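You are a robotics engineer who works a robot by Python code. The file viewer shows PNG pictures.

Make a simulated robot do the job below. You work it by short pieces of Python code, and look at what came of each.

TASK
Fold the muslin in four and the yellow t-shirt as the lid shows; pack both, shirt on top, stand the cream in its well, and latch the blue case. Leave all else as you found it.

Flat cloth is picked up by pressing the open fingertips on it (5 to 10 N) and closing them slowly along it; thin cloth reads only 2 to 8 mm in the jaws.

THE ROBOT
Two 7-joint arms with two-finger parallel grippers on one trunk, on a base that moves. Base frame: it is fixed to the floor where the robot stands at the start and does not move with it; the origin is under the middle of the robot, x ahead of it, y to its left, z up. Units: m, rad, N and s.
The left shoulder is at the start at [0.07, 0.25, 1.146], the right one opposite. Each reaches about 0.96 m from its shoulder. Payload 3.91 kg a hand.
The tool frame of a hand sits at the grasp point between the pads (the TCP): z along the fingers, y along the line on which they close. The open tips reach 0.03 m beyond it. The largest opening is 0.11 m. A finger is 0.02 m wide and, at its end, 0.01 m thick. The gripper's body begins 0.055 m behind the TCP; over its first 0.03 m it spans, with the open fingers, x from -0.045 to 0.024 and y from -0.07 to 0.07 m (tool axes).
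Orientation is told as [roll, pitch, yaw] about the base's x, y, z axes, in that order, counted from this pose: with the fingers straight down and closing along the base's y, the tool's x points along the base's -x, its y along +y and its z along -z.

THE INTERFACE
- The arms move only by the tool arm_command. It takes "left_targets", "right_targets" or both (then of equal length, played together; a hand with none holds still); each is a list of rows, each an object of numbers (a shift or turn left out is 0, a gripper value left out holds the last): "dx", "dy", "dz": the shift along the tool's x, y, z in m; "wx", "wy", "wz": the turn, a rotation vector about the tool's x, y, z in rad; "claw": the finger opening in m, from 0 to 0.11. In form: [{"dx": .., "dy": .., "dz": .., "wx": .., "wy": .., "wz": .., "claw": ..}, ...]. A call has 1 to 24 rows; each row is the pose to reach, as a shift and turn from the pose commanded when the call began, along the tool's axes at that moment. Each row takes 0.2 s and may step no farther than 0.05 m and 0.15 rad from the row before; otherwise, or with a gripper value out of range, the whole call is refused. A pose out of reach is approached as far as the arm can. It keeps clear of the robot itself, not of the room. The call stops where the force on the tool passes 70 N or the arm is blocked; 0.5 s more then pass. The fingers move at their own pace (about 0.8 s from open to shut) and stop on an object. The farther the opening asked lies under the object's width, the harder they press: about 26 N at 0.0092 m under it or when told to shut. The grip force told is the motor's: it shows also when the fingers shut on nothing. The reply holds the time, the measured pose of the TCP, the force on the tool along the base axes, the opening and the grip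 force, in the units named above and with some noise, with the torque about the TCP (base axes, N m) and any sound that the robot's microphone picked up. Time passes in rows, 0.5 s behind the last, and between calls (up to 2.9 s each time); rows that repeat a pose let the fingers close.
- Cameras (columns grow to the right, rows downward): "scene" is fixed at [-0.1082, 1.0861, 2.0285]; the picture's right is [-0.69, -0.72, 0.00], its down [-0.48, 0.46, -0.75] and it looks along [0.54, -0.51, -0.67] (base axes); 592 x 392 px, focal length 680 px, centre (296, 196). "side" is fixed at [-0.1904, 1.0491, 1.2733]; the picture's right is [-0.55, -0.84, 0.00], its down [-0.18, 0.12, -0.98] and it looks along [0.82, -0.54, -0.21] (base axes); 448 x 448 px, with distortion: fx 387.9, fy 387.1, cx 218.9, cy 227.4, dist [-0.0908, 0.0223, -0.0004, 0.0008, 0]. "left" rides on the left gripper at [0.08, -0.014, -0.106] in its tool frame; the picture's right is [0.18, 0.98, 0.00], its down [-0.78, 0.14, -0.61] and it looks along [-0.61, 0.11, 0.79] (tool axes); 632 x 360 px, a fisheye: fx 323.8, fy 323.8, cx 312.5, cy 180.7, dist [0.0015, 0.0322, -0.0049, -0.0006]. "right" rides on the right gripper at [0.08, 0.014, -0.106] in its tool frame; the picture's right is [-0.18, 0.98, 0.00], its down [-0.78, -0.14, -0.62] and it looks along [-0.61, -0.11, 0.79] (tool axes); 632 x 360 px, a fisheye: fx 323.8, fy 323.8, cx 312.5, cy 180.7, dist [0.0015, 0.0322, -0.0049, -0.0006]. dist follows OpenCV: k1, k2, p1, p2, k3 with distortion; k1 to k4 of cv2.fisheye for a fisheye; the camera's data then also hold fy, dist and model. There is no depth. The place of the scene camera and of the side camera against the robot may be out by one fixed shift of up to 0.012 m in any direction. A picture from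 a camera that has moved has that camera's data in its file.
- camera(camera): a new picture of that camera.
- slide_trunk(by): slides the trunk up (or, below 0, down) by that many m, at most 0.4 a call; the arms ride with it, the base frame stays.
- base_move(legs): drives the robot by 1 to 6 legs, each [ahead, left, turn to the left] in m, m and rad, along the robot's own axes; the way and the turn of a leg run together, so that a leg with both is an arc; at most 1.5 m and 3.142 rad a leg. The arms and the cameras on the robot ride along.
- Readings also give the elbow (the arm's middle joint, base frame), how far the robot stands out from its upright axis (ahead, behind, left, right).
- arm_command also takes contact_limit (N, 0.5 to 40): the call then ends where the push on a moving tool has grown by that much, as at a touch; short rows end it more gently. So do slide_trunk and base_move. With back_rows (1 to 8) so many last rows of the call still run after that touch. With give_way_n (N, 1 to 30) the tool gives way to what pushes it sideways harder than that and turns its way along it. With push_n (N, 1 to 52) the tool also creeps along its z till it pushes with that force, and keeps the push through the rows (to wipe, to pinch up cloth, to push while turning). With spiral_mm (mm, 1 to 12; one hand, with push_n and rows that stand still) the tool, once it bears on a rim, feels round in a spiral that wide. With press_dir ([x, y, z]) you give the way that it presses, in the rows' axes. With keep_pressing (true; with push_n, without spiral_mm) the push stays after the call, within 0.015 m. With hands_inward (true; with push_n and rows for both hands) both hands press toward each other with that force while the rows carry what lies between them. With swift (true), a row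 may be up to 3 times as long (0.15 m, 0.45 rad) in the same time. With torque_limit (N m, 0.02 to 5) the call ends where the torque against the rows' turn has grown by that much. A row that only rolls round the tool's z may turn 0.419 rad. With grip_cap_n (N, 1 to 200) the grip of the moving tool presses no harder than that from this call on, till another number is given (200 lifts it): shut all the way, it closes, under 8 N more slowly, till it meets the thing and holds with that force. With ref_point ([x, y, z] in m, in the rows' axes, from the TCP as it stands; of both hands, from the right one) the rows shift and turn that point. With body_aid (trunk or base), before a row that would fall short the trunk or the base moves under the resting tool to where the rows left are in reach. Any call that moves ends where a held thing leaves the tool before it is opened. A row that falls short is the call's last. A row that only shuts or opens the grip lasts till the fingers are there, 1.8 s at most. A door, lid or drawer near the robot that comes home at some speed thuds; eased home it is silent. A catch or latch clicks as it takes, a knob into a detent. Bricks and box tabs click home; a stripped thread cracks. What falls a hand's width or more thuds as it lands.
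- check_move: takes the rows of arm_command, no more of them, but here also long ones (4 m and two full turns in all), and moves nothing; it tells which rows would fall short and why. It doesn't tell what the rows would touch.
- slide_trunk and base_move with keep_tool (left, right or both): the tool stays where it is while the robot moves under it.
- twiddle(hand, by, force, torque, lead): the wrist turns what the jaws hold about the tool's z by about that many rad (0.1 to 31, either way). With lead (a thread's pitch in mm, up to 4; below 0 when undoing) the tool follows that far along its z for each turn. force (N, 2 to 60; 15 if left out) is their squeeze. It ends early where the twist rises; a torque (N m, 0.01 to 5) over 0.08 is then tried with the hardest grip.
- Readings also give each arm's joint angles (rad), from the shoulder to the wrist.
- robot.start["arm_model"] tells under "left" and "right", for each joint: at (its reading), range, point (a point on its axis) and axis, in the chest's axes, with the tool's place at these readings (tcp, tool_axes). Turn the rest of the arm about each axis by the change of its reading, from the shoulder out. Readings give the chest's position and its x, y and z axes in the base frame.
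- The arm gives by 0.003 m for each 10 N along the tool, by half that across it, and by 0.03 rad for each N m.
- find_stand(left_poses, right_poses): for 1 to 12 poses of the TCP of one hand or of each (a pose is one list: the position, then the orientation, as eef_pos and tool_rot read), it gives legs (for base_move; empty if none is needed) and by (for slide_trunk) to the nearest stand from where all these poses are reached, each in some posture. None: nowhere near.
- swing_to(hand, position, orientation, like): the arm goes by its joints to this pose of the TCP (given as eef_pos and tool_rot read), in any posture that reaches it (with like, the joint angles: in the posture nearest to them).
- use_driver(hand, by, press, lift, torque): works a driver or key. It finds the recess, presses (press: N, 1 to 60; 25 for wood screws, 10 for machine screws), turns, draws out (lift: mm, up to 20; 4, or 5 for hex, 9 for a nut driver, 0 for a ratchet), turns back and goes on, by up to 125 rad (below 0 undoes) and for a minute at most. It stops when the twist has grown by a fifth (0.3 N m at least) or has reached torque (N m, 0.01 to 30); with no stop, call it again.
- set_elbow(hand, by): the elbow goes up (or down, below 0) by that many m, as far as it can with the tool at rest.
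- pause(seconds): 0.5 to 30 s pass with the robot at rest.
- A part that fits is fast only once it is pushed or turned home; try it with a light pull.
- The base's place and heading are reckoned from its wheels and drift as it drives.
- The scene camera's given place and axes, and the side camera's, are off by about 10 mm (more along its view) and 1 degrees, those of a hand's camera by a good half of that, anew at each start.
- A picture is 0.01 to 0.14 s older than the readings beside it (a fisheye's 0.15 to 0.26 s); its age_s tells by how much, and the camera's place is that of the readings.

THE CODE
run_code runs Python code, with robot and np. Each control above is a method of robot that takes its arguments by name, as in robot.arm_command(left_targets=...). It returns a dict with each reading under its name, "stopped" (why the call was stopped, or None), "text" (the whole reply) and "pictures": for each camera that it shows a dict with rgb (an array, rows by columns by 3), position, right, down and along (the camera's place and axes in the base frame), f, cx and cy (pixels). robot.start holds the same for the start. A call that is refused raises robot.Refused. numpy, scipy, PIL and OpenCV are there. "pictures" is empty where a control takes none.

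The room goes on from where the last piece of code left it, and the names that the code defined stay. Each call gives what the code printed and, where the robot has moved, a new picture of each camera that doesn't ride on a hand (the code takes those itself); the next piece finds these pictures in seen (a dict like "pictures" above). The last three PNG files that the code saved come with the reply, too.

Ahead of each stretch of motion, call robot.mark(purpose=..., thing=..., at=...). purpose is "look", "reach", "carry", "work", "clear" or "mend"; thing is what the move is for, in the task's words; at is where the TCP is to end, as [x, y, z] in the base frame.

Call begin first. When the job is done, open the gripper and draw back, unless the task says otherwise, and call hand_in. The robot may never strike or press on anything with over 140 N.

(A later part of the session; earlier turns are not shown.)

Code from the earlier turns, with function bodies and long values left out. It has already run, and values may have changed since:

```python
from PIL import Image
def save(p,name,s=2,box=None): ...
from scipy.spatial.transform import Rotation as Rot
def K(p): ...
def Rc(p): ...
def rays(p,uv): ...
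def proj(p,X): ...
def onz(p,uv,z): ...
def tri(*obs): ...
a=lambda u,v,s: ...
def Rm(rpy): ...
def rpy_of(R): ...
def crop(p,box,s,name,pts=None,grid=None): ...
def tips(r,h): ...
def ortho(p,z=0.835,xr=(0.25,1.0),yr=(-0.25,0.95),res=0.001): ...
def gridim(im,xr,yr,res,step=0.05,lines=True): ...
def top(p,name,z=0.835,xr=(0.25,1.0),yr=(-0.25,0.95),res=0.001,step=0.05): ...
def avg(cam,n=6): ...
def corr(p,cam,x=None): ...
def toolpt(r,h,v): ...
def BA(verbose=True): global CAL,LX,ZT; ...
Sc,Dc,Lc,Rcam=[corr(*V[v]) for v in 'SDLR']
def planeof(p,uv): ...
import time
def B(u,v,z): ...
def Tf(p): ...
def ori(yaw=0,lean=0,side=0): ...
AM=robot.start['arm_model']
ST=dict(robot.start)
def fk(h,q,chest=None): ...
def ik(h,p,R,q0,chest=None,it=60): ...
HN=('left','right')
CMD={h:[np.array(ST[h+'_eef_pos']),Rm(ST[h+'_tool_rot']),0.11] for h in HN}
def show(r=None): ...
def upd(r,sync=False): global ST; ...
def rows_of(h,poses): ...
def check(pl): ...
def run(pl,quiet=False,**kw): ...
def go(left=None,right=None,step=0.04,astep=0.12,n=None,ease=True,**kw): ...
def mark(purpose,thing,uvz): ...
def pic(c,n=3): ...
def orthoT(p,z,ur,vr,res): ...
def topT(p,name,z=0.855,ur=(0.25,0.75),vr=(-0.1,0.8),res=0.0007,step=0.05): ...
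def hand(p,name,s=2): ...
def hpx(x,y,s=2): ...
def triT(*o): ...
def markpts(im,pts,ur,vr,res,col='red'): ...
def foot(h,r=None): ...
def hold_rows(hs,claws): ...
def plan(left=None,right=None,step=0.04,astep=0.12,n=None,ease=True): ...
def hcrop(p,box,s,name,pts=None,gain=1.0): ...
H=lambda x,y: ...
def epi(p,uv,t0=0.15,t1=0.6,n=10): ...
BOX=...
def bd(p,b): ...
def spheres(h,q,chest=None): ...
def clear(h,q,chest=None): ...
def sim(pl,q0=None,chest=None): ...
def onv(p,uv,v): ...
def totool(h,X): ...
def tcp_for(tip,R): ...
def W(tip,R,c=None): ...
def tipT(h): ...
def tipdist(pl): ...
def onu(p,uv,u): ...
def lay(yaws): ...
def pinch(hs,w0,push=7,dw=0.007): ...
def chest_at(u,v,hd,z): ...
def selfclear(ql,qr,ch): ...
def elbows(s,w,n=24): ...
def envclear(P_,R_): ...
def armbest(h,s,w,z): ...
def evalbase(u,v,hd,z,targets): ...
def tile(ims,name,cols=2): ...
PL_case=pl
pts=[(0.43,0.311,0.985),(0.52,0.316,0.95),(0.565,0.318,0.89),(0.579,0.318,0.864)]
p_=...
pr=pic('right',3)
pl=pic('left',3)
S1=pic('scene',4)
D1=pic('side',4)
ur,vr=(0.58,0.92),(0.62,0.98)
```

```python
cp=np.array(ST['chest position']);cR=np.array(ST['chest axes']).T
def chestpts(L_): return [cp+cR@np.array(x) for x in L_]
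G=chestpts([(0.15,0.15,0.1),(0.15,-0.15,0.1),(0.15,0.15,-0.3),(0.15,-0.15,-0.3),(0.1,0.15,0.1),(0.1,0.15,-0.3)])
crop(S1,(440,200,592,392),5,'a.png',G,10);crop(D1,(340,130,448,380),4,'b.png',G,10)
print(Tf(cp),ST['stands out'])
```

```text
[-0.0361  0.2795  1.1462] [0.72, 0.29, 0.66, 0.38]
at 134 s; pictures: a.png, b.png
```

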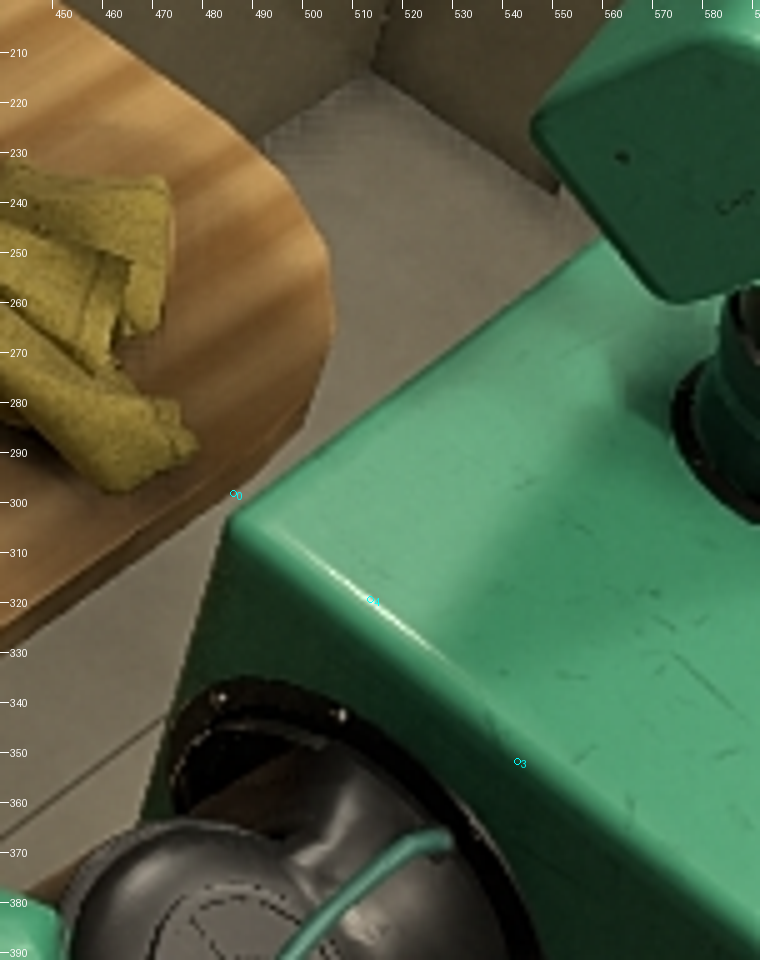

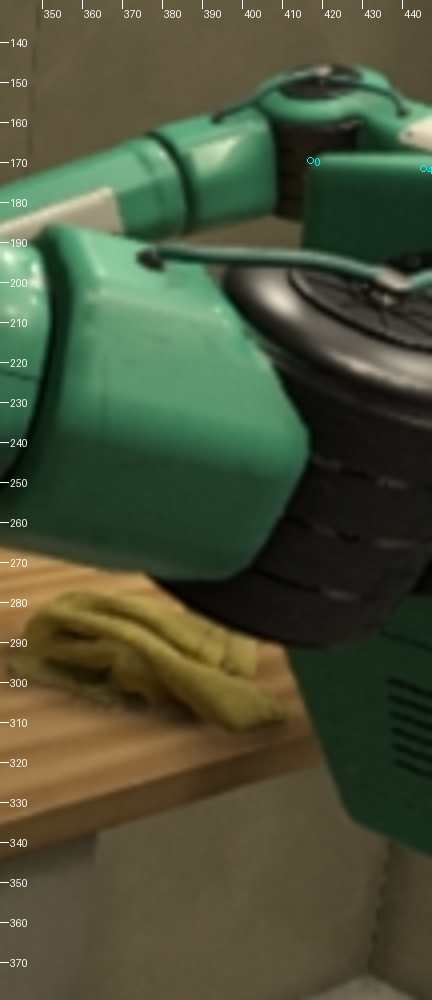

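```python
print(onu(D1,[(427,334)],0.112))
_AX={h:np.array(AM[h]['axis'])/np.linalg.norm(AM[h]['axis'],axis=1,keepdims=True) for h in HN}
_K={h:[np.array([[0,-a_[2],a_[1]],[a_[2],0,-a_[0]],[-a_[1],a_[0],0]]) for a_ in _AX[h]] for h in HN}
_K2={h:[k@k for k in _K[h]] for h in HN}
_PT={h:np.array(AM[h]['point']) for h in HN};_AT={h:np.array(AM[h]['at']) for h in HN};_TC={h:np.array(AM[h]['tcp']) for h in HN};_TA={h:np.array(AM[h]['tool_axes']).T for h in HN};_RG={h:np.array(AM[h]['range']) for h in HN}
I3=np.eye(3)
def fk(h,q,chest=None):
    cp,cR=chest if chest else (np.array(ST['chest position']),np.array(ST['chest axes']).T)
    R=cR;t=cp;pts=np.empty((7,3));axs=np.empty((7,3));d=np.asarray(q)-_AT[h];s=np.sin(d);c=1-np.cos(d)
    for i in range(7):
        p=_PT[h][i];pts[i]=R@p+t;axs[i]=R@_AX[h][i]
        R=R@(I3+s[i]*_K[h][i]+c[i]*_K2[h][i]);t=pts[i]-R@p
    return R@_TC[h]+t,R@_TA[h],pts,axs
def rv(M):
    v=np.array([M[2,1]-M[1,2],M[0,2]-M[2,0],M[1,0]-M[0,1]])/2;s=np.linalg.norm(v);an=np.arctan2(s,(np.trace(M)-1)/2)
    return v*(an/s if s>1e-9 else 1)
def ik(h,p,R,q0,chest=None,it=60,q3=None):
    q=np.array(q0,float);rg=_RG[h]
    if q3 is not None: q[2]=q3
    for k in range(it):
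        t,Rt,pts,axs=fk(h,q,chest)
        e=np.r_[p-t,0.3*rv(R@Rt.T)]
        if np.linalg.norm(e)<2e-4: break
        J=np.r_[np.cross(axs,t-pts).T,0.3*axs.T]
        if q3 is not None: J[:,2]=0
        dq=J.T@np.linalg.solve(J@J.T+1e-4*np.eye(6),e)
        dq*=min(1,0.3/np.abs(dq).max()); q=np.clip(q+dq,rg[:,0]+.02,rg[:,1]-.02)
    return q,np.linalg.norm(e)
BOX.update({'cfront':([0.607,0.656,0.85],[0.616,0.944,0.925]),'cback':([0.831,0.656,0.85],[0.84,0.944,0.93]),'cleft':([0.612,0.94,0.85],[0.835,0.944,0.925]),'cright':([0.612,0.656,0.85],[0.835,0.66,0.925]),'div':([0.612,0.66,0.85],[0.835,0.728,0.902]),'orange':([0.657,0.335,0.85],[0.86,0.57,0.887])})
BOX.pop('lid',None)
for k in range(5): BOX['lid%d'%k]=([0.834+0.0095*k,0.654,0.93+0.054*k],[0.9,0.944,0.984+0.054*k])
_g=lambda xs,ys,zs:[(x,y,z) for x in xs for y in ys for z in zs]
HB=np.array(_g((-.022,.024),(-.07,-.035,0,.035,.07),(-.055,-.085,-.115))+_g((-.045,),(-.025,0,.025),(-.055,-.085,-.12)))
def spheres(h,q,chest=None,w=0.0):
    t,R,pts,axs=fk(h,q,chest); s,e,wr=pts[1],pts[3],pts[5]
    P_=np.r_[[s+(e-s)*f for f in(.3,.45,.6,.75,.9)],[e],[e+(wr-e)*f for f in np.linspace(.15,.9,8)],[wr],[t+R@[0,0,-.13]],[t+R@[.088,-.014 if h=='left' else .014,-.115]],t+HB@R.T,t+np.array(_g((-.01,.01),(-w/2-.016,w/2+.016),(-.03,0)))@R.T]
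    R_=np.r_[[.055]*5,.078,[.055,.052,.05,.048,.046,.045,.045,.045],.056,.042,.024,np.zeros(len(HB)+8)]
    N_=['upper']*5+['elbow']+['fore']*8+['wrist','neck','cam']+['body']*len(HB)+['finger']*8
    return Tf(P_),R_,N_
def clear(h,q,chest=None,w=0.0):
    P_,R_,N_=spheres(h,q,chest,w);res={}
    for k,b in BOX.items():
        d=bd(P_,b)-R_;i=d.argmin();res[k]=(float(d[i]),N_[i])
    return res
def selfclear(ql,qr,ch=None):
    A,ra,na=spheres('left',ql,ch);Bb,rb,nb=spheres('right',qr,ch)
    Dm=np.linalg.norm(A[:,None]-Bb[None],axis=2)-ra[:,None]-rb[None]; i,j=np.unravel_index(Dm.argmin(),Dm.shape)
    return round(float(Dm[i,j]),3),na[i],nb[j]
def pose(tip,R): return B(*tcp_for(tip,R)),R
SEED={'left':[1.9,0.6,-2.2,1.4,1.9,-1.0,-0.8],'right':[1.8,-0.1,-1.9,0.9,-1.2,1.0,2.3]}
ARMK=('bin','wall','shelf','bracket','strut','lid1','lid2','lid3','lid4','back')
def best(h,tip,R,ch,q3s):
    out=(-1,None,None);q=SEED[h]
    for q3 in q3s:
        q_,e=ik(h,*pose(tip,R),q,ch,25,q3)
        if e>1e-3: continue
        q=q_;c=clear(h,q,ch);m=min((c[k][0],k,c[k][1]) for k in ARMK)
        if m[0]>out[0]: out=(m[0],m[1:],q)
    return out
TG={'near->far':[('left',(0.62,0.893,1.04),ori(-90,0,15)),('right',(0.62,0.77,1.04),ori(-270,0,25)),('left',(0.775,0.893,0.868),ori(-90,15,15)),('right',(0.775,0.77,0.868),ori(-270,18,25))],
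'far->near':[('left',(0.81,0.893,1.03),ori(-90,22,15)),('right',(0.81,0.77,1.03),ori(-270,25,25)),('left',(0.675,0.893,0.868),ori(-90,-8,15)),('right',(0.675,0.77,0.868),ori(-270,0,25))]}
t0=time.time()
for k,tg in TG.items():
    res=[]
    for u in (0.1,0.15,0.2,0.25):
      for v in (0.35,0.4,0.45,0.5):
        for hd in(0,12,24):
          for z in(1.15,1.25):
            ch=chest_at(u,v,hd,z);info=[]
            for h,tip,R in tg:
                b_=best(h,tip,R,ch,(-2.1,-2.45) if h=='left' else (-1.8,-2.3));info.append(b_)
                if b_[0]<0: break
            res.append((round(min(x[0] for x in info),3),u,v,hd,z,info))
    res.sort(key=lambda x:-x[0]);print(k)
    for x in res[:6]: print('  ',x[:5],[(round(i[0],3),i[1]) for i in x[5]])
    for i in res[0][5]: print('     ',i[2])
print(time.time()-t0)
```

```text
[[0.112  0.3358 0.9231]]
near->far
   (0.001, 0.1, 0.35, 12, 1.15) [(0.006, ('wall', 'elbow')), (0.108, ('bin', 'body')), (0.001, ('bin', 'fore')), (0.032, ('lid1', 'body'))]
   (-0.0, 0.15, 0.4, 24, 1.15) [(0.008, ('wall', 'elbow')), (-0.0, ('shelf', 'elbow'))]
   (-0.001, 0.1, 0.45, 24, 1.15) [(0.008, ('wall', 'elbow')), (0.011, ('shelf', 'elbow')), (-0.001, ('bin', 'fore'))]
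   (-0.004, 0.1, 0.35, 12, 1.25) [(-0.004, ('wall', 'elbow'))]
   (-0.004, 0.2, 0.35, 24, 1.25) [(-0.004, ('wall', 'elbow'))]
   (-0.007, 0.25, 0.35, 24, 1.15) [(-0.007, ('wall', 'elbow'))]
      [ 2.3261  0.7948 -2.45    1.5988  1.8309 -1.3922 -1.2204]
      [ 1.8797 -0.2642 -1.8     1.0008 -1.0747  1.0527  2.9689]
      [ 1.8924  0.568  -2.45    1.2271  1.7362 -0.8754 -1.1695]
      [ 1.4854 -0.3772 -1.8     0.5507 -1.5652  0.8766  2.76  ]
far->near
   (0.014, 0.1, 0.4, 12, 1.25) [(0.018, ('lid3', 'body')), (0.022, ('lid3', 'body')), (0.014, ('bin', 'fore')), (0.099, ('lid1', 'body'))]
   (0.006, 0.1, 0.35, 24, 1.15) [(0.018, ('lid3', 'body')), (0.022, ('lid3', 'body')), (0.006, ('bin', 'fore')), (0.098, ('lid1', 'body'))]
   (-0.0, 0.1, 0.4, 12, 1.15) [(0.018, ('lid3', 'body')), (0.022, ('lid3', 'body')), (-0.0, ('bin', 'fore'))]
   (-0.001, 0.15, 0.35, 12, 1.15) [(0.018, ('lid3', 'body')), (0.022, ('lid3', 'body')), (-0.001, ('bin', 'fore'))]
   (-0.001, 0.2, 0.35, 12, 1.25) [(-0.001, ('wall', 'elbow'))]
   (-0.003, 0.1, 0.45, 12, 1.25) [(-0.003, ('wall', 'elbow'))]
      [ 1.9881  0.503  -2.45    1.2773  1.7111 -0.8412 -1.0534]
      [ 1.8179 -0.2974 -2.3     0.8438 -1.1246  0.6287  2.8788]
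      [ 1.7529  0.5083 -2.45    1.2752  1.8199 -1.1258 -1.136 ]
      [ 1.3649 -0.1784 -1.8     0.9128 -1.4821  0.8775  2.8377]
1.2730789184570312
at 134 s; pictures: none, as the robot has not moved
```

```python
SEED={'left':[1.2,0.6,-1.2,1.4,1.5,-1.5,-0.8],'right':[1.5,-0.1,-1.5,0.9,-1.4,1.0,2.5]}
def best(h,tip,R,ch,q3s):
    out=(-1,None,None);q=SEED[h]
    for q3 in q3s:
        q_,e=ik(h,*pose(tip,R),q,ch,25,q3)
        if e>1e-3: continue
        q=q_;c=clear(h,q,ch);m=min((c[k][0],k,c[k][1]) for k in ARMK if c[k][1] not in('body','finger'))
        if m[0]>out[0]: out=(m[0],m[1:],q)
    return out
t0=time.time()
for k,tg in TG.items():
    res=[]
    for u in (0.1,0.15,0.2,0.25):
      for v in (0.3,0.35,0.4,0.45,0.5):
        for hd in(0,12,24,36):
          for z in(1.15,1.25,1.35,1.45):
            ch=chest_at(u,v,hd,z);info=[]
            for h,tip,R in tg:
                b_=best(h,tip,R,ch,(-1.3,-1.0,-0.7,-0.4,-0.1) if h=='left' else (-1.4,-1.8,-2.3));info.append(b_)
                if b_[0]<0: break
            res.append((round(min(x[0] for x in info),3),u,v,hd,z,info))
    res.sort(key=lambda x:-x[0]);print(k)
    for x in res[:14]: print('  ',x[:5],[(round(i[0],3),i[1]) for i in x[5]])
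    for i in res[0][5]: print('     ',i[2])
print(time.time()-t0)
```

```text
near->far
   (0.027, 0.1, 0.3, 24, 1.25) [(0.031, ('wall', 'elbow')), (0.027, ('shelf', 'elbow')), (0.043, ('wall', 'cam')), (0.13, ('lid4', 'wrist'))]
   (0.006, 0.1, 0.3, 24, 1.15) [(0.006, ('bin', 'elbow')), (0.071, ('shelf', 'elbow')), (0.043, ('wall', 'cam')), (0.13, ('lid4', 'wrist'))]
   (-0.0, 0.1, 0.3, 0, 1.25) [(-0.0, ('wall', 'elbow'))]
   (-0.0, 0.15, 0.35, 36, 1.15) [(-0.0, ('bin', 'elbow'))]
   (-0.001, 0.1, 0.3, 12, 1.15) [(-0.001, ('bin', 'elbow'))]
   (-0.001, 0.25, 0.3, 36, 1.15) [(-0.001, ('bin', 'elbow'))]
   (-0.002, 0.1, 0.4, 0, 1.45) [(-0.002, ('bin', 'elbow'))]
   (-0.002, 0.2, 0.3, 24, 1.25) [(-0.002, ('bin', 'elbow'))]
   (-0.002, 0.25, 0.35, 12, 1.45) [(-0.002, ('bin', 'elbow'))]
   (-0.003, 0.2, 0.4, 12, 1.45) [(-0.003, ('wall', 'elbow'))]
   (-0.004, 0.1, 0.3, 0, 1.15) [(-0.004, ('wall', 'elbow'))]
   (-0.005, 0.15, 0.35, 24, 1.35) [(-0.005, ('wall', 'elbow'))]
   (-0.005, 0.25, 0.3, 0, 1.25) [(-0.005, ('wall', 'elbow'))]
   (-0.006, 0.15, 0.3, 12, 1.25) [(-0.006, ('wall', 'elbow'))]
      [ 1.4088  0.6702 -1.3     1.3426  1.1505 -1.7621 -1.388 ]
      [ 1.9571 -0.2377 -2.3     1.08   -0.6587  0.7013  2.8987]
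      [ 1.0005  0.018  -0.1     0.6776 -0.0554 -1.3402 -1.9315]
      [ 1.4441 -0.3138 -2.3     0.4702 -1.1327  0.6443  2.7913]
far->near
   (0.042, 0.1, 0.3, 24, 1.35) [(0.042, ('wall', 'cam')), (0.104, ('strut', 'wrist')), (0.042, ('bin', 'fore')), (0.133, ('lid3', 'wrist'))]
   (0.04, 0.1, 0.3, 24, 1.25) [(0.042, ('wall', 'cam')), (0.104, ('strut', 'wrist')), (0.04, ('bin', 'fore')), (0.133, ('lid3', 'wrist'))]
   (0.039, 0.1, 0.3, 24, 1.15) [(0.042, ('wall', 'cam')), (0.104, ('strut', 'wrist')), (0.039, ('bin', 'fore')), (0.133, ('lid3', 'wrist'))]
   (0.035, 0.1, 0.35, 24, 1.35) [(0.042, ('wall', 'cam')), (0.104, ('strut', 'wrist')), (0.035, ('bin', 'fore')), (0.133, ('lid3', 'wrist'))]
   (0.021, 0.15, 0.4, 12, 1.45) [(0.026, ('bin', 'elbow')), (0.1, ('shelf', 'upper')), (0.021, ('bin', 'fore')), (0.133, ('lid3', 'wrist'))]
   (0.02, 0.1, 0.4, 12, 1.35) [(0.022, ('bin', 'elbow')), (0.104, ('strut', 'wrist')), (0.02, ('bin', 'fore')), (0.133, ('lid3', 'wrist'))]
   (0.017, 0.1, 0.45, 12, 1.45) [(0.026, ('bin', 'elbow')), (0.102, ('strut', 'fore')), (0.017, ('bin', 'fore')), (0.133, ('lid3', 'wrist'))]
   (0.011, 0.15, 0.45, 12, 1.45) [(0.011, ('bin', 'elbow')), (0.1, ('shelf', 'upper')), (0.016, ('bin', 'fore')), (0.133, ('lid3', 'wrist'))]
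   (0.007, 0.1, 0.5, 12, 1.45) [(0.009, ('bin', 'elbow')), (0.103, ('strut', 'fore')), (0.007, ('bin', 'elbow')), (0.133, ('lid3', 'wrist'))]
   (0.006, 0.1, 0.45, 12, 1.35) [(0.006, ('bin', 'elbow')), (0.104, ('strut', 'wrist')), (0.014, ('bin', 'fore')), (0.133, ('lid3', 'wrist'))]
   (-0.0, 0.15, 0.5, 12, 1.45) [(-0.0, ('bin', 'elbow'))]
   (-0.0, 0.25, 0.3, 0, 1.35) [(-0.0, ('wall', 'elbow'))]
   (-0.001, 0.15, 0.4, 12, 1.25) [(-0.001, ('bin', 'elbow'))]
   (-0.002, 0.1, 0.45, 12, 1.25) [(-0.002, ('bin', 'elbow'))]
      [ 1.2199  0.2641 -1.      0.6947  0.7614 -1.1922 -1.622 ]
      [ 1.3072 -0.2286 -1.4     0.5229 -2.173   0.9015  2.8467]
      [ 0.9605  0.0162 -0.1     0.4977 -0.2035 -1.4952 -1.9284]
      [ 1.1028 -0.3301 -1.4     0.3398 -1.7863  0.8819  2.5757]
10.700242519378662
at 134 s; pictures: none, as the robot has not moved
```

```python
from scipy.optimize import minimize
def score(x,mode,verbose=False):
    u,v,hd,z,q3l,q3r,sl,sr,ll1,lr1,ll2,lr2=x
    ch=chest_at(u,v,hd,z); (ua,za),(ub,zb)=mode; worst=[]
    q={h:SEED[h] for h in HN}
    for (uu,zz),ll,lr in(((ua,za),ll1,lr1),((ub,zb),ll2,lr2)):
        for h,vv,yaw,l,s,q3 in(('left',0.897,-90,ll,sl,q3l),('right',0.772,-262,lr,sr,q3r)):
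            q[h],e=ik(h,*pose((uu,vv,zz),ori(yaw,l,s)),q[h],ch,25,q3)
            worst.append((0.05-20*e,h,'reach'))
            worst.append(((q[h][3]-0.3)*0.15,h,'q4'))
            worst.append((np.min(np.minimum(q[h]-_RG[h][:,0],_RG[h][:,1]-q[h]))*0.3+0.01,h,'lim'))
            for k,(d,n) in clear(h,q[h],ch,0.02).items():
                if k=='table' and n=='finger': continue
                worst.append((d+(0.02 if n in('body','finger') else 0.005 if n=='cam' else 0),h,k,n))
        sc=selfclear(q['left'],q['right'],ch);worst.append((sc[0]+0.015,'self')+sc[1:])
        if verbose: print('  qL',q['left'].round(2),'qR',q['right'].round(2))
    worst.sort(key=lambda w:w[0])
    if verbose: print([(round(w[0],3),)+w[1:] for w in worst[:8]])
    d=np.array([w[0] for w in worst]); return np.log(np.exp(-d/0.004).sum())*0.004
sc_=np.array([.03,.03,5,.05,.3,.3,5,5,8,8,8,8])
SOL={}
for name,mode,x0 in(('far->near',((0.815,1.01),(0.665,0.868)),[0.11,0.3,24,1.28,-0.9,-1.7,18,27,22,25,-8,0]),('near->far',((0.63,1.03),(0.78,0.868)),[0.11,0.3,24,1.28,-0.9,-1.9,18,27,0,0,15,18])):
    x0=np.array(x0,float);t0=time.time()
    r_=minimize(lambda y:score(x0+y*sc_,mode),np.zeros(12),method='Powell',options=dict(maxfev=2500,xtol=0.02,ftol=1e-4),bounds=[(-4,4)]*12)
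    x=x0+r_.x*sc_;SOL[name]=x;print(name,x.round(3),r_.fun,time.time()-t0);score(x,mode,True)
```

```text
code67:20: RuntimeWarning: overflow encountered in exp
  d=np.array([w[0] for w in worst]); return np.log(np.exp(-d/0.004).sum())*0.004
scipy/optimize/_optimize.py:2358: RuntimeWarning: invalid value encountered in scalar subtract
  p = (xf - fulc) * q - (xf - nfc) * r
scipy/optimize/_optimize.py:2359: RuntimeWarning: invalid value encountered in scalar subtract
  q = 2.0 * (q - r)
far->near [ 0.111  0.32  30.627  1.308  0.22  -1.105 14.363 16.569 39.808 30.826
 -4.749 -7.72 ] -0.030872186956672265 12.588314533233643
  qL [ 0.94 -0.23  0.22  0.93 -0.16 -1.11 -2.15] qR [ 1.19 -0.04 -1.1   0.87 -2.63  1.26  2.81]
  qL [ 0.91 -0.21  0.22  0.72 -0.56 -1.56 -2.09] qR [ 1.05 -0.1  -1.1   0.72 -2.06  1.26  2.64]
[(0.037, 'self', 'wrist', 'wrist'), (0.038, 'right', 'cright', 'cam'), (0.039, 'left', 'wall', 'cam'), (0.041, 'self', 'wrist', 'wrist'), (0.042, 'right', 'lid1', 'finger'), (0.042, 'right', 'div', 'finger'), (0.043, 'left', 'wall', 'cam'), (0.043, 'right', 'cfront', 'body')]
near->far [  0.109   0.343  22.152   1.345  -0.979  -1.22   14.935  34.015  -5.223
 -14.101   8.725  21.828] -0.0113308488791931 13.321396827697754
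  qL [ 1.06  0.56 -0.98  1.33  0.84 -1.88 -1.42] qR [ 1.13  0.   -1.22  1.11 -1.75  1.13  2.75]
  qL [ 1.1   0.13 -0.98  0.42  0.66 -1.16 -1.65] qR [ 0.98 -0.15 -1.22  0.63 -2.41  0.64  2.66]
[(0.016, 'left', 'bin', 'elbow'), (np.float64(0.018), 'left', 'q4'), (0.018, 'right', 'cright', 'cam'), (0.02, 'left', 'lid0', 'body'), (0.02, 'right', 'div', 'body'), (0.026, 'left', 'bin', 'fore'), (0.03, 'left', 'wall', 'elbow'), (0.031, 'left', 'lid1', 'body')]
at 134 s; pictures: none, as the robot has not moved
```

```python
def scan(ch,h,tip,R,q3s):
    q=SEED[h]
    for q3 in q3s:
        q_,e=ik(h,*pose(tip,R),q,ch,40,q3)
        if e>1e-3: print('   ',q3,'no',round(e,3)); continue
        q=q_;c=clear(h,q,ch,0.02);m=sorted((round(v[0],3),k,v[1]) for k,v in c.items() if v[1] not in('body','finger','cam'))[:2]
        print('   ',q3,Tf(fk(h,q,ch)[2][3]).round(2),q.round(2),m)
for base in [(0.11,0.32,28,1.28),(0.11,0.31,28,1.20)]:
    ch=chest_at(*base);print(base)
    print(' left low');scan(ch,'left',(0.665,0.897,0.868),ori(-90,-5,15),(-2.0,-1.6,-1.2,-0.8,-0.4,0))
    print(' left high');scan(ch,'left',(0.815,0.897,1.01),ori(-90,32,15),(-2.0,-1.6,-1.2,-0.8,-0.4,0))
    print(' left transit');scan(ch,'left',(0.70,0.86,1.085),ori(-90,22,15),(-2.0,-1.6,-1.2,-0.8,-0.4,0))
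    print(' right low');scan(ch,'right',(0.665,0.77,0.868),ori(-262,0,18),(-2.3,-1.9,-1.5,-1.1))
    print(' right high');scan(ch,'right',(0.815,0.77,1.01),ori(-262,32,18),(-2.3,-1.9,-1.5,-1.1))
    print(' right transit');scan(ch,'right',(0.70,0.733,1.085),ori(-262,22,18),(-2.3,-1.9,-1.5,-1.1))
```

```text
(0.11, 0.32, 28, 1.28)
 left low
    -2.0 [0.34 0.84 1.23] [ 1.45  0.29 -2.    0.86  1.53 -1.26 -1.42] [(-0.003, 'bin', 'fore'), (0.123, 'lid3', 'wrist')]
    -1.6 [0.33 0.84 1.18] [ 1.29  0.33 -1.6   0.86  1.19 -1.42 -1.46] [(-0.009, 'bin', 'fore'), (0.123, 'lid3', 'wrist')]
    -1.2 [0.32 0.83 1.13] [ 1.14  0.3  -1.2   0.86  0.85 -1.56 -1.54] [(-0.022, 'bin', 'elbow'), (0.123, 'lid3', 'wrist')]
    -0.8 [0.32 0.79 1.08] [ 1.    0.22 -0.8   0.86  0.49 -1.67 -1.68] [(0.006, 'bin', 'fore'), (0.123, 'lid3', 'wrist')]
    -0.4 [0.33 0.74 1.05] [ 0.9   0.08 -0.4   0.86  0.08 -1.72 -1.85] [(0.02, 'bin', 'fore'), (0.123, 'lid3', 'wrist')]
    0 [0.35 0.69 1.04] [ 0.87 -0.09  0.    0.86 -0.34 -1.7  -2.04] [(0.123, 'lid3', 'wrist'), (0.143, 'lid4', 'wrist')]
 left high
    -2.0 [0.34 0.84 1.29] [ 1.61  0.31 -2.    0.91  1.46 -0.76 -1.29] [(0.075, 'bin', 'fore'), (0.178, 'shelf', 'elbow')]
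    -1.6 [0.33 0.85 1.24] [ 1.45  0.34 -1.6   0.91  1.16 -0.93 -1.35] [(0.054, 'bin', 'elbow'), (0.22, 'strut', 'wrist')]
    -1.2 [0.33 0.84 1.18] [ 1.28  0.32 -1.2   0.91  0.88 -1.08 -1.46] [(0.004, 'bin', 'elbow'), (0.22, 'strut', 'wrist')]
    -0.8 [0.34 0.81 1.13] [ 1.14  0.23 -0.8   0.91  0.59 -1.2  -1.6 ] [(-0.006, 'bin', 'elbow'), (0.22, 'strut', 'wrist')]
    -0.4 [0.35 0.76 1.09] [ 1.04  0.08 -0.4   0.91  0.27 -1.28 -1.79] [(0.036, 'bin', 'fore'), (0.165, 'table', 'elbow')]
    0 [0.38 0.7  1.08] [ 1.   -0.1   0.    0.91 -0.07 -1.3  -1.99] [(0.051, 'bin', 'fore'), (0.155, 'table', 'elbow')]
 left transit
    -2.0 [0.27 0.9  1.37] [ 1.83  0.52 -2.    1.41  1.44 -1.07 -1.11] [(0.034, 'wall', 'elbow'), (0.13, 'shelf', 'fore')]
    -1.6 [0.26 0.91 1.29] [ 1.59  0.57 -1.6   1.41  1.2  -1.29 -1.17] [(0.02, 'wall', 'elbow'), (0.152, 'shelf', 'wrist')]
    -1.2 [0.27 0.9  1.21] [ 1.34  0.54 -1.2   1.41  0.97 -1.49 -1.28] [(0.03, 'wall', 'elbow'), (0.043, 'bin', 'elbow')]
    -0.8 [0.28 0.86 1.13] [ 1.12  0.41 -0.8   1.41  0.68 -1.68 -1.45] [(-0.02, 'bin', 'elbow'), (0.07, 'wall', 'elbow')]
    -0.4 [0.32 0.78 1.07] [ 0.96  0.18 -0.4   1.4   0.3  -1.82 -1.72] [(0.017, 'bin', 'elbow'), (0.14, 'table', 'elbow')]
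    0 [0.36 0.68 1.05] [ 0.89 -0.13  0.    1.4  -0.17 -1.84 -2.06] [(0.12, 'table', 'elbow'), (0.152, 'shelf', 'wrist')]
 right low
    -2.3 [0.59 0.39 1.26] [ 1.55 -0.18 -2.3   0.86 -0.98  0.72  2.77] [(0.142, 'lid3', 'wrist'), (0.152, 'shelf', 'elbow')]
    -1.9 [0.6  0.36 1.2 ] [ 1.39 -0.08 -1.9   0.86 -1.46  0.91  2.86] [(0.142, 'lid3', 'wrist'), (0.162, 'lid4', 'wrist')]
    -1.5 [0.59 0.34 1.14] [ 1.21 -0.06 -1.5   0.86 -1.85  1.1   2.84] [(0.142, 'lid3', 'wrist'), (0.162, 'lid4', 'wrist')]
    -1.1 [0.56 0.35 1.09] [ 1.04 -0.11 -1.1   0.86 -2.23  1.27  2.75] [(0.142, 'lid3', 'wrist'), (0.162, 'lid4', 'wrist')]
 right high
    -2.3 no 0.042
    -1.9 no 0.028
    -1.5 [0.62 0.35 1.21] [ 1.39 -0.04 -1.5   0.86 -2.29  1.13  2.96] [(0.133, 'strut', 'fore'), (0.196, 'shelf', 'upper')]
    -1.1 [0.59 0.35 1.15] [ 1.22 -0.09 -1.1   0.86 -2.64  1.25  2.8 ] [(0.137, 'strut', 'wrist'), (0.195, 'orange', 'elbow')]
 right transit
    -2.3 no 0.083
    -1.9 no 0.086
    -1.5 no 0.056
    -1.1 [0.62 0.31 1.16] [ 1.25  0.03 -1.1   1.32 -2.41  1.6   2.98] [(0.094, 'strut', 'wrist'), (0.138, 'bracket', 'wrist')]
(0.11, 0.31, 28, 1.2)
 left low
    -2.0 [0.33 0.85 1.2 ] [ 1.58  0.35 -2.    0.96  1.58 -1.35 -1.43] [(-0.008, 'bin', 'fore'), (0.123, 'lid3', 'wrist')]
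    -1.6 [0.32 0.85 1.14] [ 1.41  0.39 -1.6   0.95  1.25 -1.53 -1.46] [(-0.034, 'bin', 'elbow'), (0.123, 'lid3', 'wrist')]
    -1.2 [0.31 0.84 1.08] [ 1.23  0.36 -1.2   0.95  0.91 -1.68 -1.54] [(-0.035, 'bin', 'elbow'), (0.123, 'lid3', 'wrist')]
    -0.8 [0.32 0.81 1.03] [ 1.08  0.26 -0.8   0.95  0.54 -1.81 -1.68] [(-0.005, 'bin', 'elbow'), (0.123, 'lid3', 'wrist')]
    -0.4 [0.33 0.75 0.99] [ 0.97  0.11 -0.4   0.95  0.12 -1.87 -1.88] [(0.019, 'bin', 'fore'), (0.123, 'lid3', 'wrist')]
    0 [0.36 0.69 0.98] [ 0.93 -0.08  0.    0.95 -0.34 -1.85 -2.1 ] [(0.123, 'lid3', 'wrist'), (0.126, 'cright', 'fore')]
 left high
    -2.0 [0.34 0.84 1.26] [ 1.73  0.33 -2.    0.92  1.57 -0.84 -1.36] [(0.065, 'bin', 'fore'), (0.211, 'shelf', 'fore')]
    -1.6 [0.33 0.85 1.2 ] [ 1.56  0.36 -1.6   0.92  1.25 -1.02 -1.4 ] [(0.019, 'bin', 'elbow'), (0.22, 'strut', 'wrist')]
    -1.2 [0.33 0.84 1.14] [ 1.39  0.34 -1.2   0.92  0.95 -1.17 -1.49] [(-0.026, 'bin', 'elbow'), (0.22, 'strut', 'wrist')]
    -0.8 [0.34 0.81 1.09] [ 1.25  0.24 -0.8   0.92  0.65 -1.3  -1.62] [(-0.012, 'bin', 'elbow'), (0.162, 'table', 'elbow')]
    -0.4 [0.36 0.76 1.05] [ 1.14  0.1  -0.4   0.92  0.31 -1.39 -1.8 ] [(0.027, 'bin', 'fore'), (0.125, 'table', 'elbow')]
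    0 [0.39 0.7  1.04] [ 1.11 -0.09  0.    0.92 -0.05 -1.42 -2.  ] [(0.045, 'bin', 'fore'), (0.113, 'table', 'elbow')]
 left transit
    -2.0 [0.26 0.88 1.33] [ 1.95  0.52 -2.    1.37  1.57 -1.14 -1.2 ] [(0.051, 'wall', 'elbow'), (0.147, 'shelf', 'fore')]
    -1.6 [0.26 0.9  1.25] [ 1.72  0.57 -1.6   1.37  1.31 -1.36 -1.24] [(0.032, 'wall', 'elbow'), (0.152, 'shelf', 'wrist')]
    -1.2 [0.27 0.89 1.18] [ 1.48  0.53 -1.2   1.37  1.06 -1.57 -1.32] [(0.013, 'bin', 'elbow'), (0.038, 'wall', 'elbow')]
    -0.8 [0.3  0.86 1.1 ] [ 1.26  0.41 -0.8   1.37  0.76 -1.76 -1.47] [(-0.04, 'bin', 'elbow'), (0.071, 'wall', 'elbow')]
    -0.4 [0.34 0.79 1.04] [ 1.1   0.19 -0.4   1.37  0.36 -1.92 -1.72] [(0.009, 'bin', 'elbow'), (0.111, 'table', 'elbow')]
    0 [0.38 0.69 1.02] [ 1.04 -0.1   0.    1.37 -0.15 -1.95 -2.07] [(0.09, 'table', 'elbow'), (0.152, 'shelf', 'wrist')]
 right low
    -2.3 [0.59 0.38 1.24] [ 1.7  -0.18 -2.3   0.93 -0.88  0.78  2.77] [(0.142, 'lid3', 'wrist'), (0.162, 'lid4', 'wrist')]
    -1.9 [0.61 0.35 1.18] [ 1.53 -0.08 -1.9   0.93 -1.37  0.97  2.9 ] [(0.142, 'lid3', 'wrist'), (0.162, 'lid4', 'wrist')]
    -1.5 [0.61 0.34 1.11] [ 1.33 -0.05 -1.5   0.93 -1.78  1.18  2.9 ] [(0.142, 'lid3', 'wrist'), (0.162, 'lid4', 'wrist')]
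    -1.1 [0.58 0.34 1.05] [ 1.14 -0.1  -1.1   0.93 -2.16  1.38  2.81] [(0.142, 'lid3', 'wrist'), (0.162, 'lid4', 'wrist')]
 right high
    -2.3 no 0.01
    -1.9 no 0.008
    -1.5 [0.62 0.34 1.18] [ 1.51 -0.06 -1.5   0.85 -2.18  1.2   2.92] [(0.137, 'strut', 'wrist'), (0.231, 'shelf', 'elbow')]
    -1.1 [0.6  0.36 1.12] [ 1.34 -0.11 -1.1   0.85 -2.54  1.33  2.78] [(0.137, 'strut', 'wrist'), (0.163, 'orange', 'elbow')]
 right transit
    -2.3 no 0.036
    -1.9 no 0.06
    -1.5 no 0.045
    -1.1 [0.63 0.32 1.14] [ 1.4  -0.   -1.1   1.26 -2.29  1.65  2.98] [(0.094, 'strut', 'wrist'), (0.138, 'bracket', 'wrist')]
at 134 s; pictures: none, as the robot has not moved
```

```python
def sim(pl,q0=None,chest=None,thr=0.05):
    Q={};QS={}
    for h,ps in pl.items():
        q=np.array(ST[h+'_joint angles'] if q0 is None else q0[h]); worst={}; err=0;QS[h]=[]
        for p,R,c in ps:
            q,e=ik(h,p,R,q,chest); err=max(err,e);QS[h].append(q)
            for k,v in clear(h,q,chest,c or 0).items():
                if not(k=='table' and v[1]=='finger'): worst[k]=min(worst.get(k,(9,'')),v)
        A_=np.array(QS[h]);mg=np.minimum(A_-_RG[h][:,0],_RG[h][:,1]-A_).min(0)
        print(h,'elbow',Tf(fk(h,q,chest)[2][3]).round(2),'q',q.round(2),'err',round(err,4),'lim',{i+1:round(float(m),2) for i,m in enumerate(mg) if m<0.12},{k:(round(v[0],3),v[1]) for k,v in worst.items() if v[0]<thr}); Q[h]=q
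    n=len(next(iter(QS.values())))
    for h in HN:
        if h not in QS: QS[h]=[np.array(ST[h+'_joint angles'] if q0 is None else q0[h])]*n;Q[h]=QS[h][0]
    print('  self',min(selfclear(a_,b_,chest) for a_,b_ in zip(QS['left'],QS['right'])))
    return Q
VC=0.4355
p_=plan(left=[W((0.47,0.50,0.925),ori(0,4,-4),0.044),W((0.433,VC,0.89),ori(0,5,0),0.044)],
        right=[W((0.57,0.38,0.91),ori(-173,-2),0.046),W((0.562,VC,0.89),ori(-168,-3),0.044)],step=0.03)
check(p_);Q=sim(p_)
keep={h:list(CMD[h]) for h in HN}
for h in HN: CMD[h]=[p_[h][-1][0]+[0,0,0.11],p_[h][-1][1],0]
ch1=(np.array(ST['chest position'])+[0,0,0.14],np.array(ST['chest axes']).T)
def pair(c,ang,half=0.0635):
    "left and right tip about centre c; ang = direction from right hand to left hand, degrees from +u toward +v"
    d=np.array([np.cos(np.radians(ang)),np.sin(np.radians(ang)),0])*half; return np.array(c)+d,np.array(c)-d
def rz(a_,R): return Rot.from_euler('z',np.radians(a_)).as_matrix()@R
HD=28
def carry():
    L_=[];R_=[]
    for c,ang,Rl,Rr_ in[((0.51,VC,1.045),178,ori(0,6,0),ori(-168,-3)),((0.58,0.44,1.08),135,rz(45,ori(-90,8,4)),rz(45,ori(-252,8,14))),((0.645,0.445,1.095),95,rz(5,ori(-90,18,10)),rz(5,ori(-246,18,18))),((0.69,0.45,1.097),90-HD,rz(-HD,ori(-90,28,15)),rz(-HD,ori(-240,28,20)))]:
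        l,r=pair(c,ang);L_.append(W(l,Rl,0));R_.append(W(r,Rr_,0))
    return plan(left=L_,right=R_,step=0.03)
p2=carry();print(len(p2['left']),tipdist(p2));Q2=sim(p2,Q,ch1)
for h,q3s in(('left',(-1.6,-1.2,-0.8,-0.4,0)),('right',(-1.9,-1.5,-1.1))):
    q=Q2[h]
    for q3 in q3s:
        q,e=ik(h,*p2[h][-1][:2],q,ch1,40,q3);print(h,q3,round(e,4),Tf(fk(h,q,ch1)[2][3]).round(2),q.round(2),min((round(v[0],3),k,v[1]) for k,v in clear(h,q,ch1).items()))
CMD.update(keep)
```

```text
check: every row is in reach
left elbow [0.33 0.76 1.26] q [ 1.96  0.66 -2.13  2.16  1.57 -1.13  1.42] err 0.0 lim {} {}
right elbow [0.42 0.11 1.2 ] q [ 1.72 -0.14 -1.92  1.1  -1.21  1.33  0.97] err 0.0 lim {} {}
  self (0.041, 'body', 'body')
22 [0.129 0.128 0.126 0.125 0.123 0.123 0.124 0.126 0.128 0.127 0.125 0.124
 0.125 0.126 0.127 0.127 0.128 0.127 0.127 0.127 0.127 0.127]
left elbow [0.35 0.75 1.39] q [ 1.91  0.62 -2.09  1.55  1.37 -0.93 -1.02] err 0.0002 lim {} {}
right elbow [0.34 0.17 1.51] q [ 2.24 -0.31 -2.55  1.41 -1.18  0.52  2.98] err 0.0241 lim {2: 0.09, 3: 0.02, 7: 0.02} {}
  self (0.025, 'wrist', 'body')
left -1.6 0.0 [0.35 0.77 1.29] [ 1.59  0.69 -1.6   1.55  1.14 -1.2  -1.12] (0.12, 'strut', 'cam')
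left -1.2 0.0 [0.35 0.76 1.21] [ 1.32  0.65 -1.2   1.55  0.96 -1.4  -1.24] (0.079, 'bin', 'elbow')
left -0.8 0.0 [0.34 0.72 1.13] [ 1.08  0.52 -0.8   1.55  0.72 -1.59 -1.41] (0.081, 'bin', 'elbow')
left -0.4 0.0 [0.34 0.63 1.06] [ 0.9   0.28 -0.4   1.55  0.39 -1.76 -1.68] (0.12, 'strut', 'cam')
left 0 0.0 [0.33 0.5  1.03] [ 0.83 -0.07  0.    1.55 -0.07 -1.82 -2.07] (0.101, 'table', 'elbow')
right -1.9 0.0236 [0.42 0.04 1.37] [ 1.8   0.04 -1.9   1.41 -1.9   1.12  2.98] (0.112, 'shelf', 'fore')
right -1.5 0.0 [0.43 0.02 1.26] [ 1.5   0.08 -1.5   1.41 -2.21  1.41  2.9 ] (0.155, 'shelf', 'wrist')
right -1.1 0.0 [0.41 0.05 1.15] [ 1.21 -0.01 -1.1   1.41 -2.57  1.64  2.66] (0.155, 'shelf', 'wrist')
at 134 s; pictures: scene, side
```

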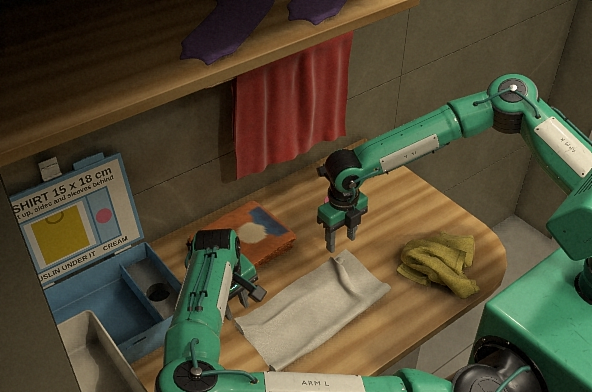

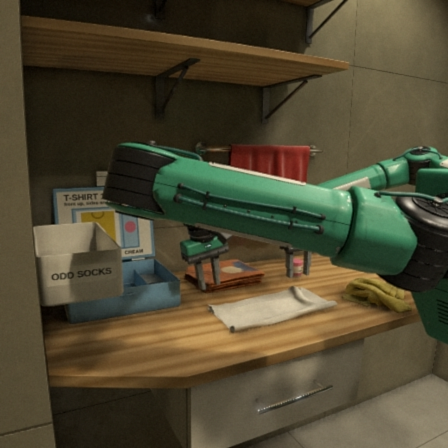

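```python
show()
S=pic('scene');D=pic('side')
a=topT(S,None,0.857,(0.25,0.9),(-0.1,1.0),0.001)
a.save('top.png')
Image.fromarray(S['rgb']).resize((1184,784),Image.BICUBIC).save('s.png')
Image.fromarray(D['rgb']).resize((896,896),Image.BICUBIC).save('d.png')
```

```text
t 134.0 stopped None
  left uvz [0.5393 0.6105 0.955 ] rpyT [-10.1  -2.6   0.6] w 0.0308 g 0.1 F [-0.2, 0.5, 0.2] elb [0.237 0.86  1.225] q [1.97, 1.01, -2.1, 1.79, 1.84, -1.2, 0.67]
  right uvz [0.574  0.2958 0.9275] rpyT [  0.1  -0.2 179.9] w 0.052 g 0.1 F [-0.3, -0.2, -0.4] elb [ 0.418 -0.024  1.235] q [1.82, 0.19, -1.99, 1.46, -1.27, 1.24, 1.18]
at 134 s; pictures: top.png, s.png, d.png
```

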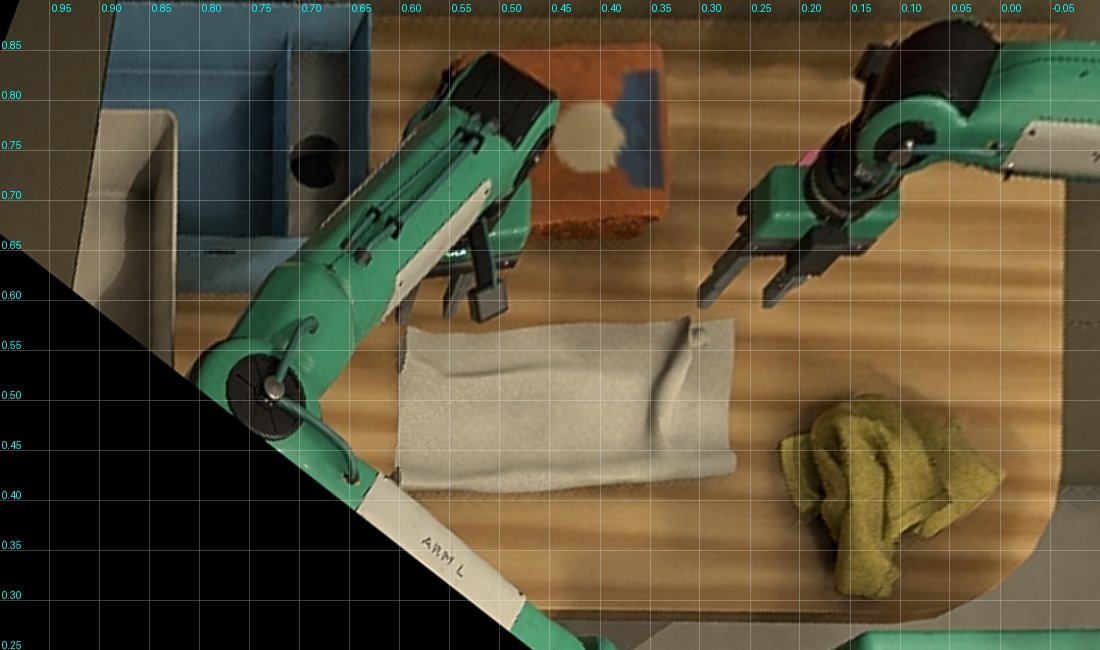

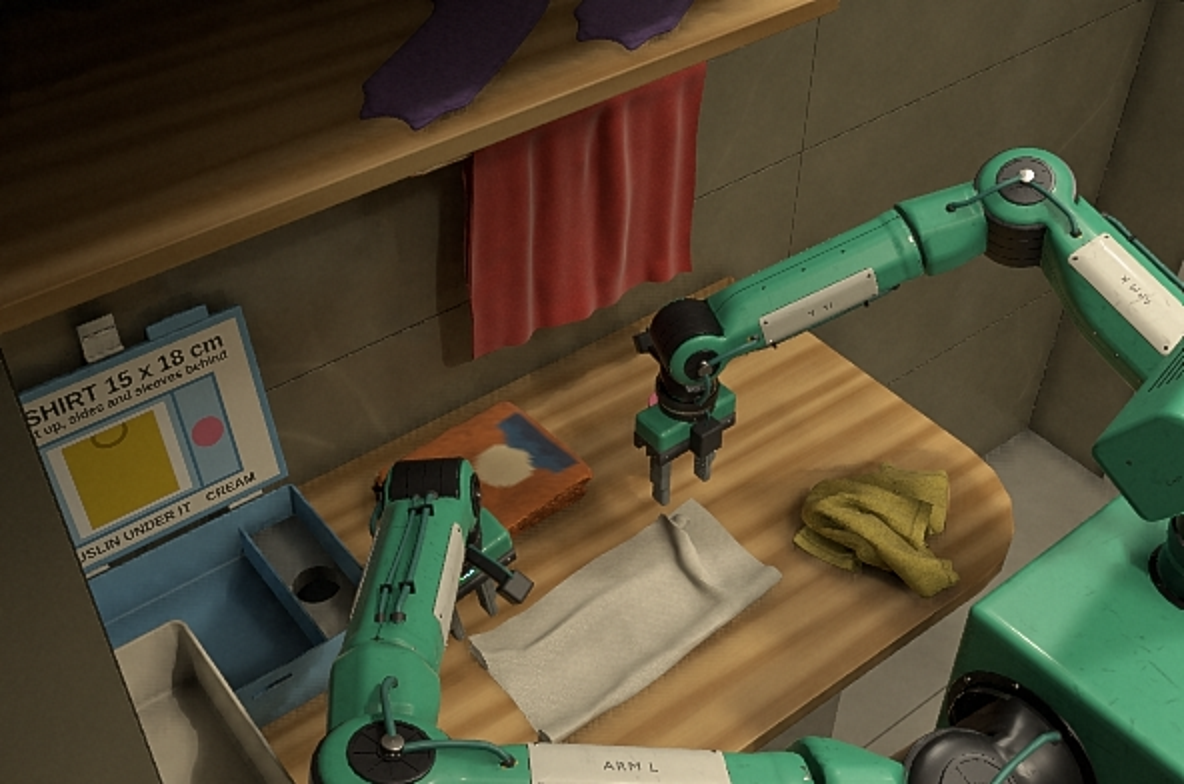

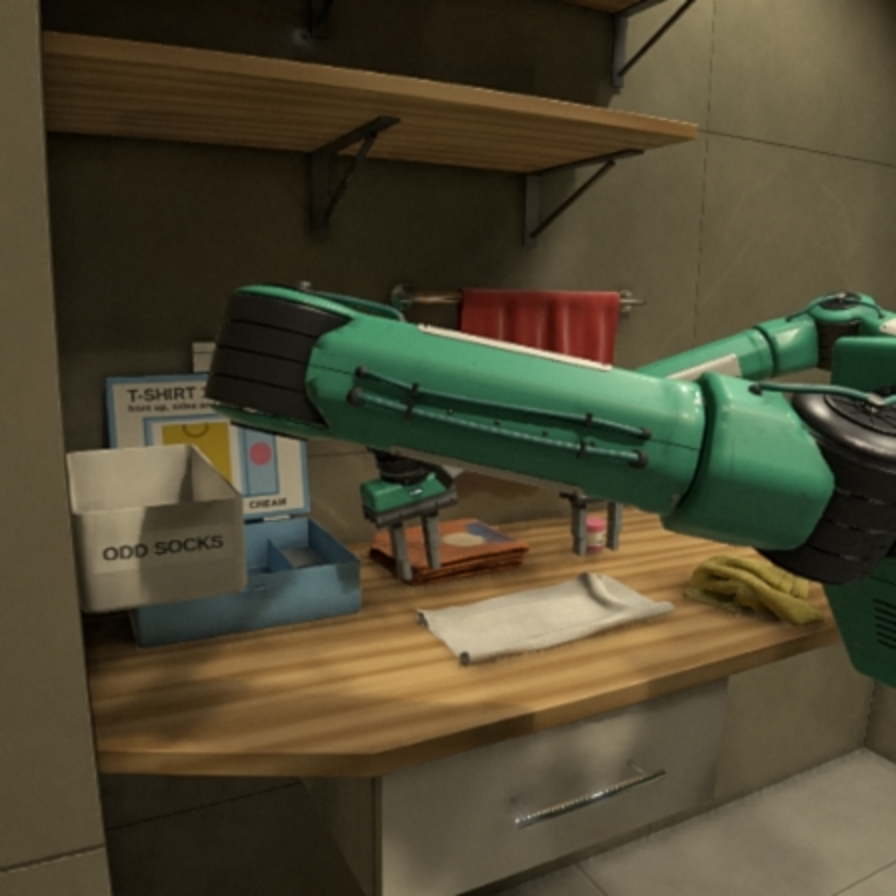

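```python
import time
print(VC, HD)
for h in HN: print(h,len(p_[h]),[Tf(e[0]).round(3).tolist() for e in p_[h]], p_[h][-1][2])
Q=sim(p_)
```

```text
0.4355 28
left 8 [[0.527, 0.594, 0.955], [0.513, 0.574, 0.955], [0.497, 0.549, 0.955], [0.479, 0.52, 0.955], [0.462, 0.493, 0.954], [0.449, 0.469, 0.944], [0.438, 0.45, 0.931], [0.43, 0.436, 0.92]] 0.044
right 8 [[0.575, 0.308, 0.934], [0.575, 0.324, 0.937], [0.574, 0.343, 0.939], [0.572, 0.365, 0.94], [0.57, 0.388, 0.939], [0.568, 0.407, 0.934], [0.566, 0.423, 0.927], [0.564, 0.436, 0.92]] 0.044
left elbow [0.33 0.76 1.26] q [ 1.96  0.66 -2.13  2.16  1.57 -1.13  1.42] err 0.0 lim {} {}
right elbow [0.42 0.11 1.2 ] q [ 1.72 -0.14 -1.92  1.1  -1.21  1.33  0.97] err 0.0 lim {} {}
  self (0.041, 'body', 'body')
at 134 s; pictures: none, as the robot has not moved
```

```python
mark('reach','muslin',(0.497,VC,0.885))
r=run(p_)
L=pic('left');R_=pic('right');S=pic('scene');D=pic('side')
for h in HN: print(h,tipT(h))
ur=(0.36,0.66);vr=(0.22,0.66);res=0.0006
ims=[]
for p in (L,R_,S):
    im=topT(p,None,0.857,ur,vr,res,0.02)
    markpts(im,foot('left')+foot('right'),ur,vr,res); ims.append(im)
tile(ims,'top.png')
tile([hand(L,None,1.5),hand(R_,None,1.5)],'h.png',1)
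```

```text
| left joints allow a turn about the tool's z of: [4.363, -1.571] / right joints allow a turn about the tool's z of: [2.094, -4.014]
t 136.8 stopped None
  left uvz [0.4316 0.4349 0.9204] rpyT [-0.1 -4.6  0.3] w 0.045 g 0.1 F [0.1, 0.2, 0.4] elb [0.329 0.764 1.26 ] q [1.96, 0.66, -2.12, 2.16, 1.58, -1.14, 1.43]
  right uvz [0.5629 0.4353 0.9162] rpyT [  -0.1   -3.2 -168.1] w 0.0428 g 0.1 F [0.3, 0.0, 0.0] elb [0.42  0.108 1.198] q [1.72, -0.14, -1.92, 1.11, -1.22, 1.34, 0.98]
left [0.434  0.4349 0.8905]
right [0.5613 0.435  0.8862]
at 137 s; pictures: scene, side, top.png, h.png
```

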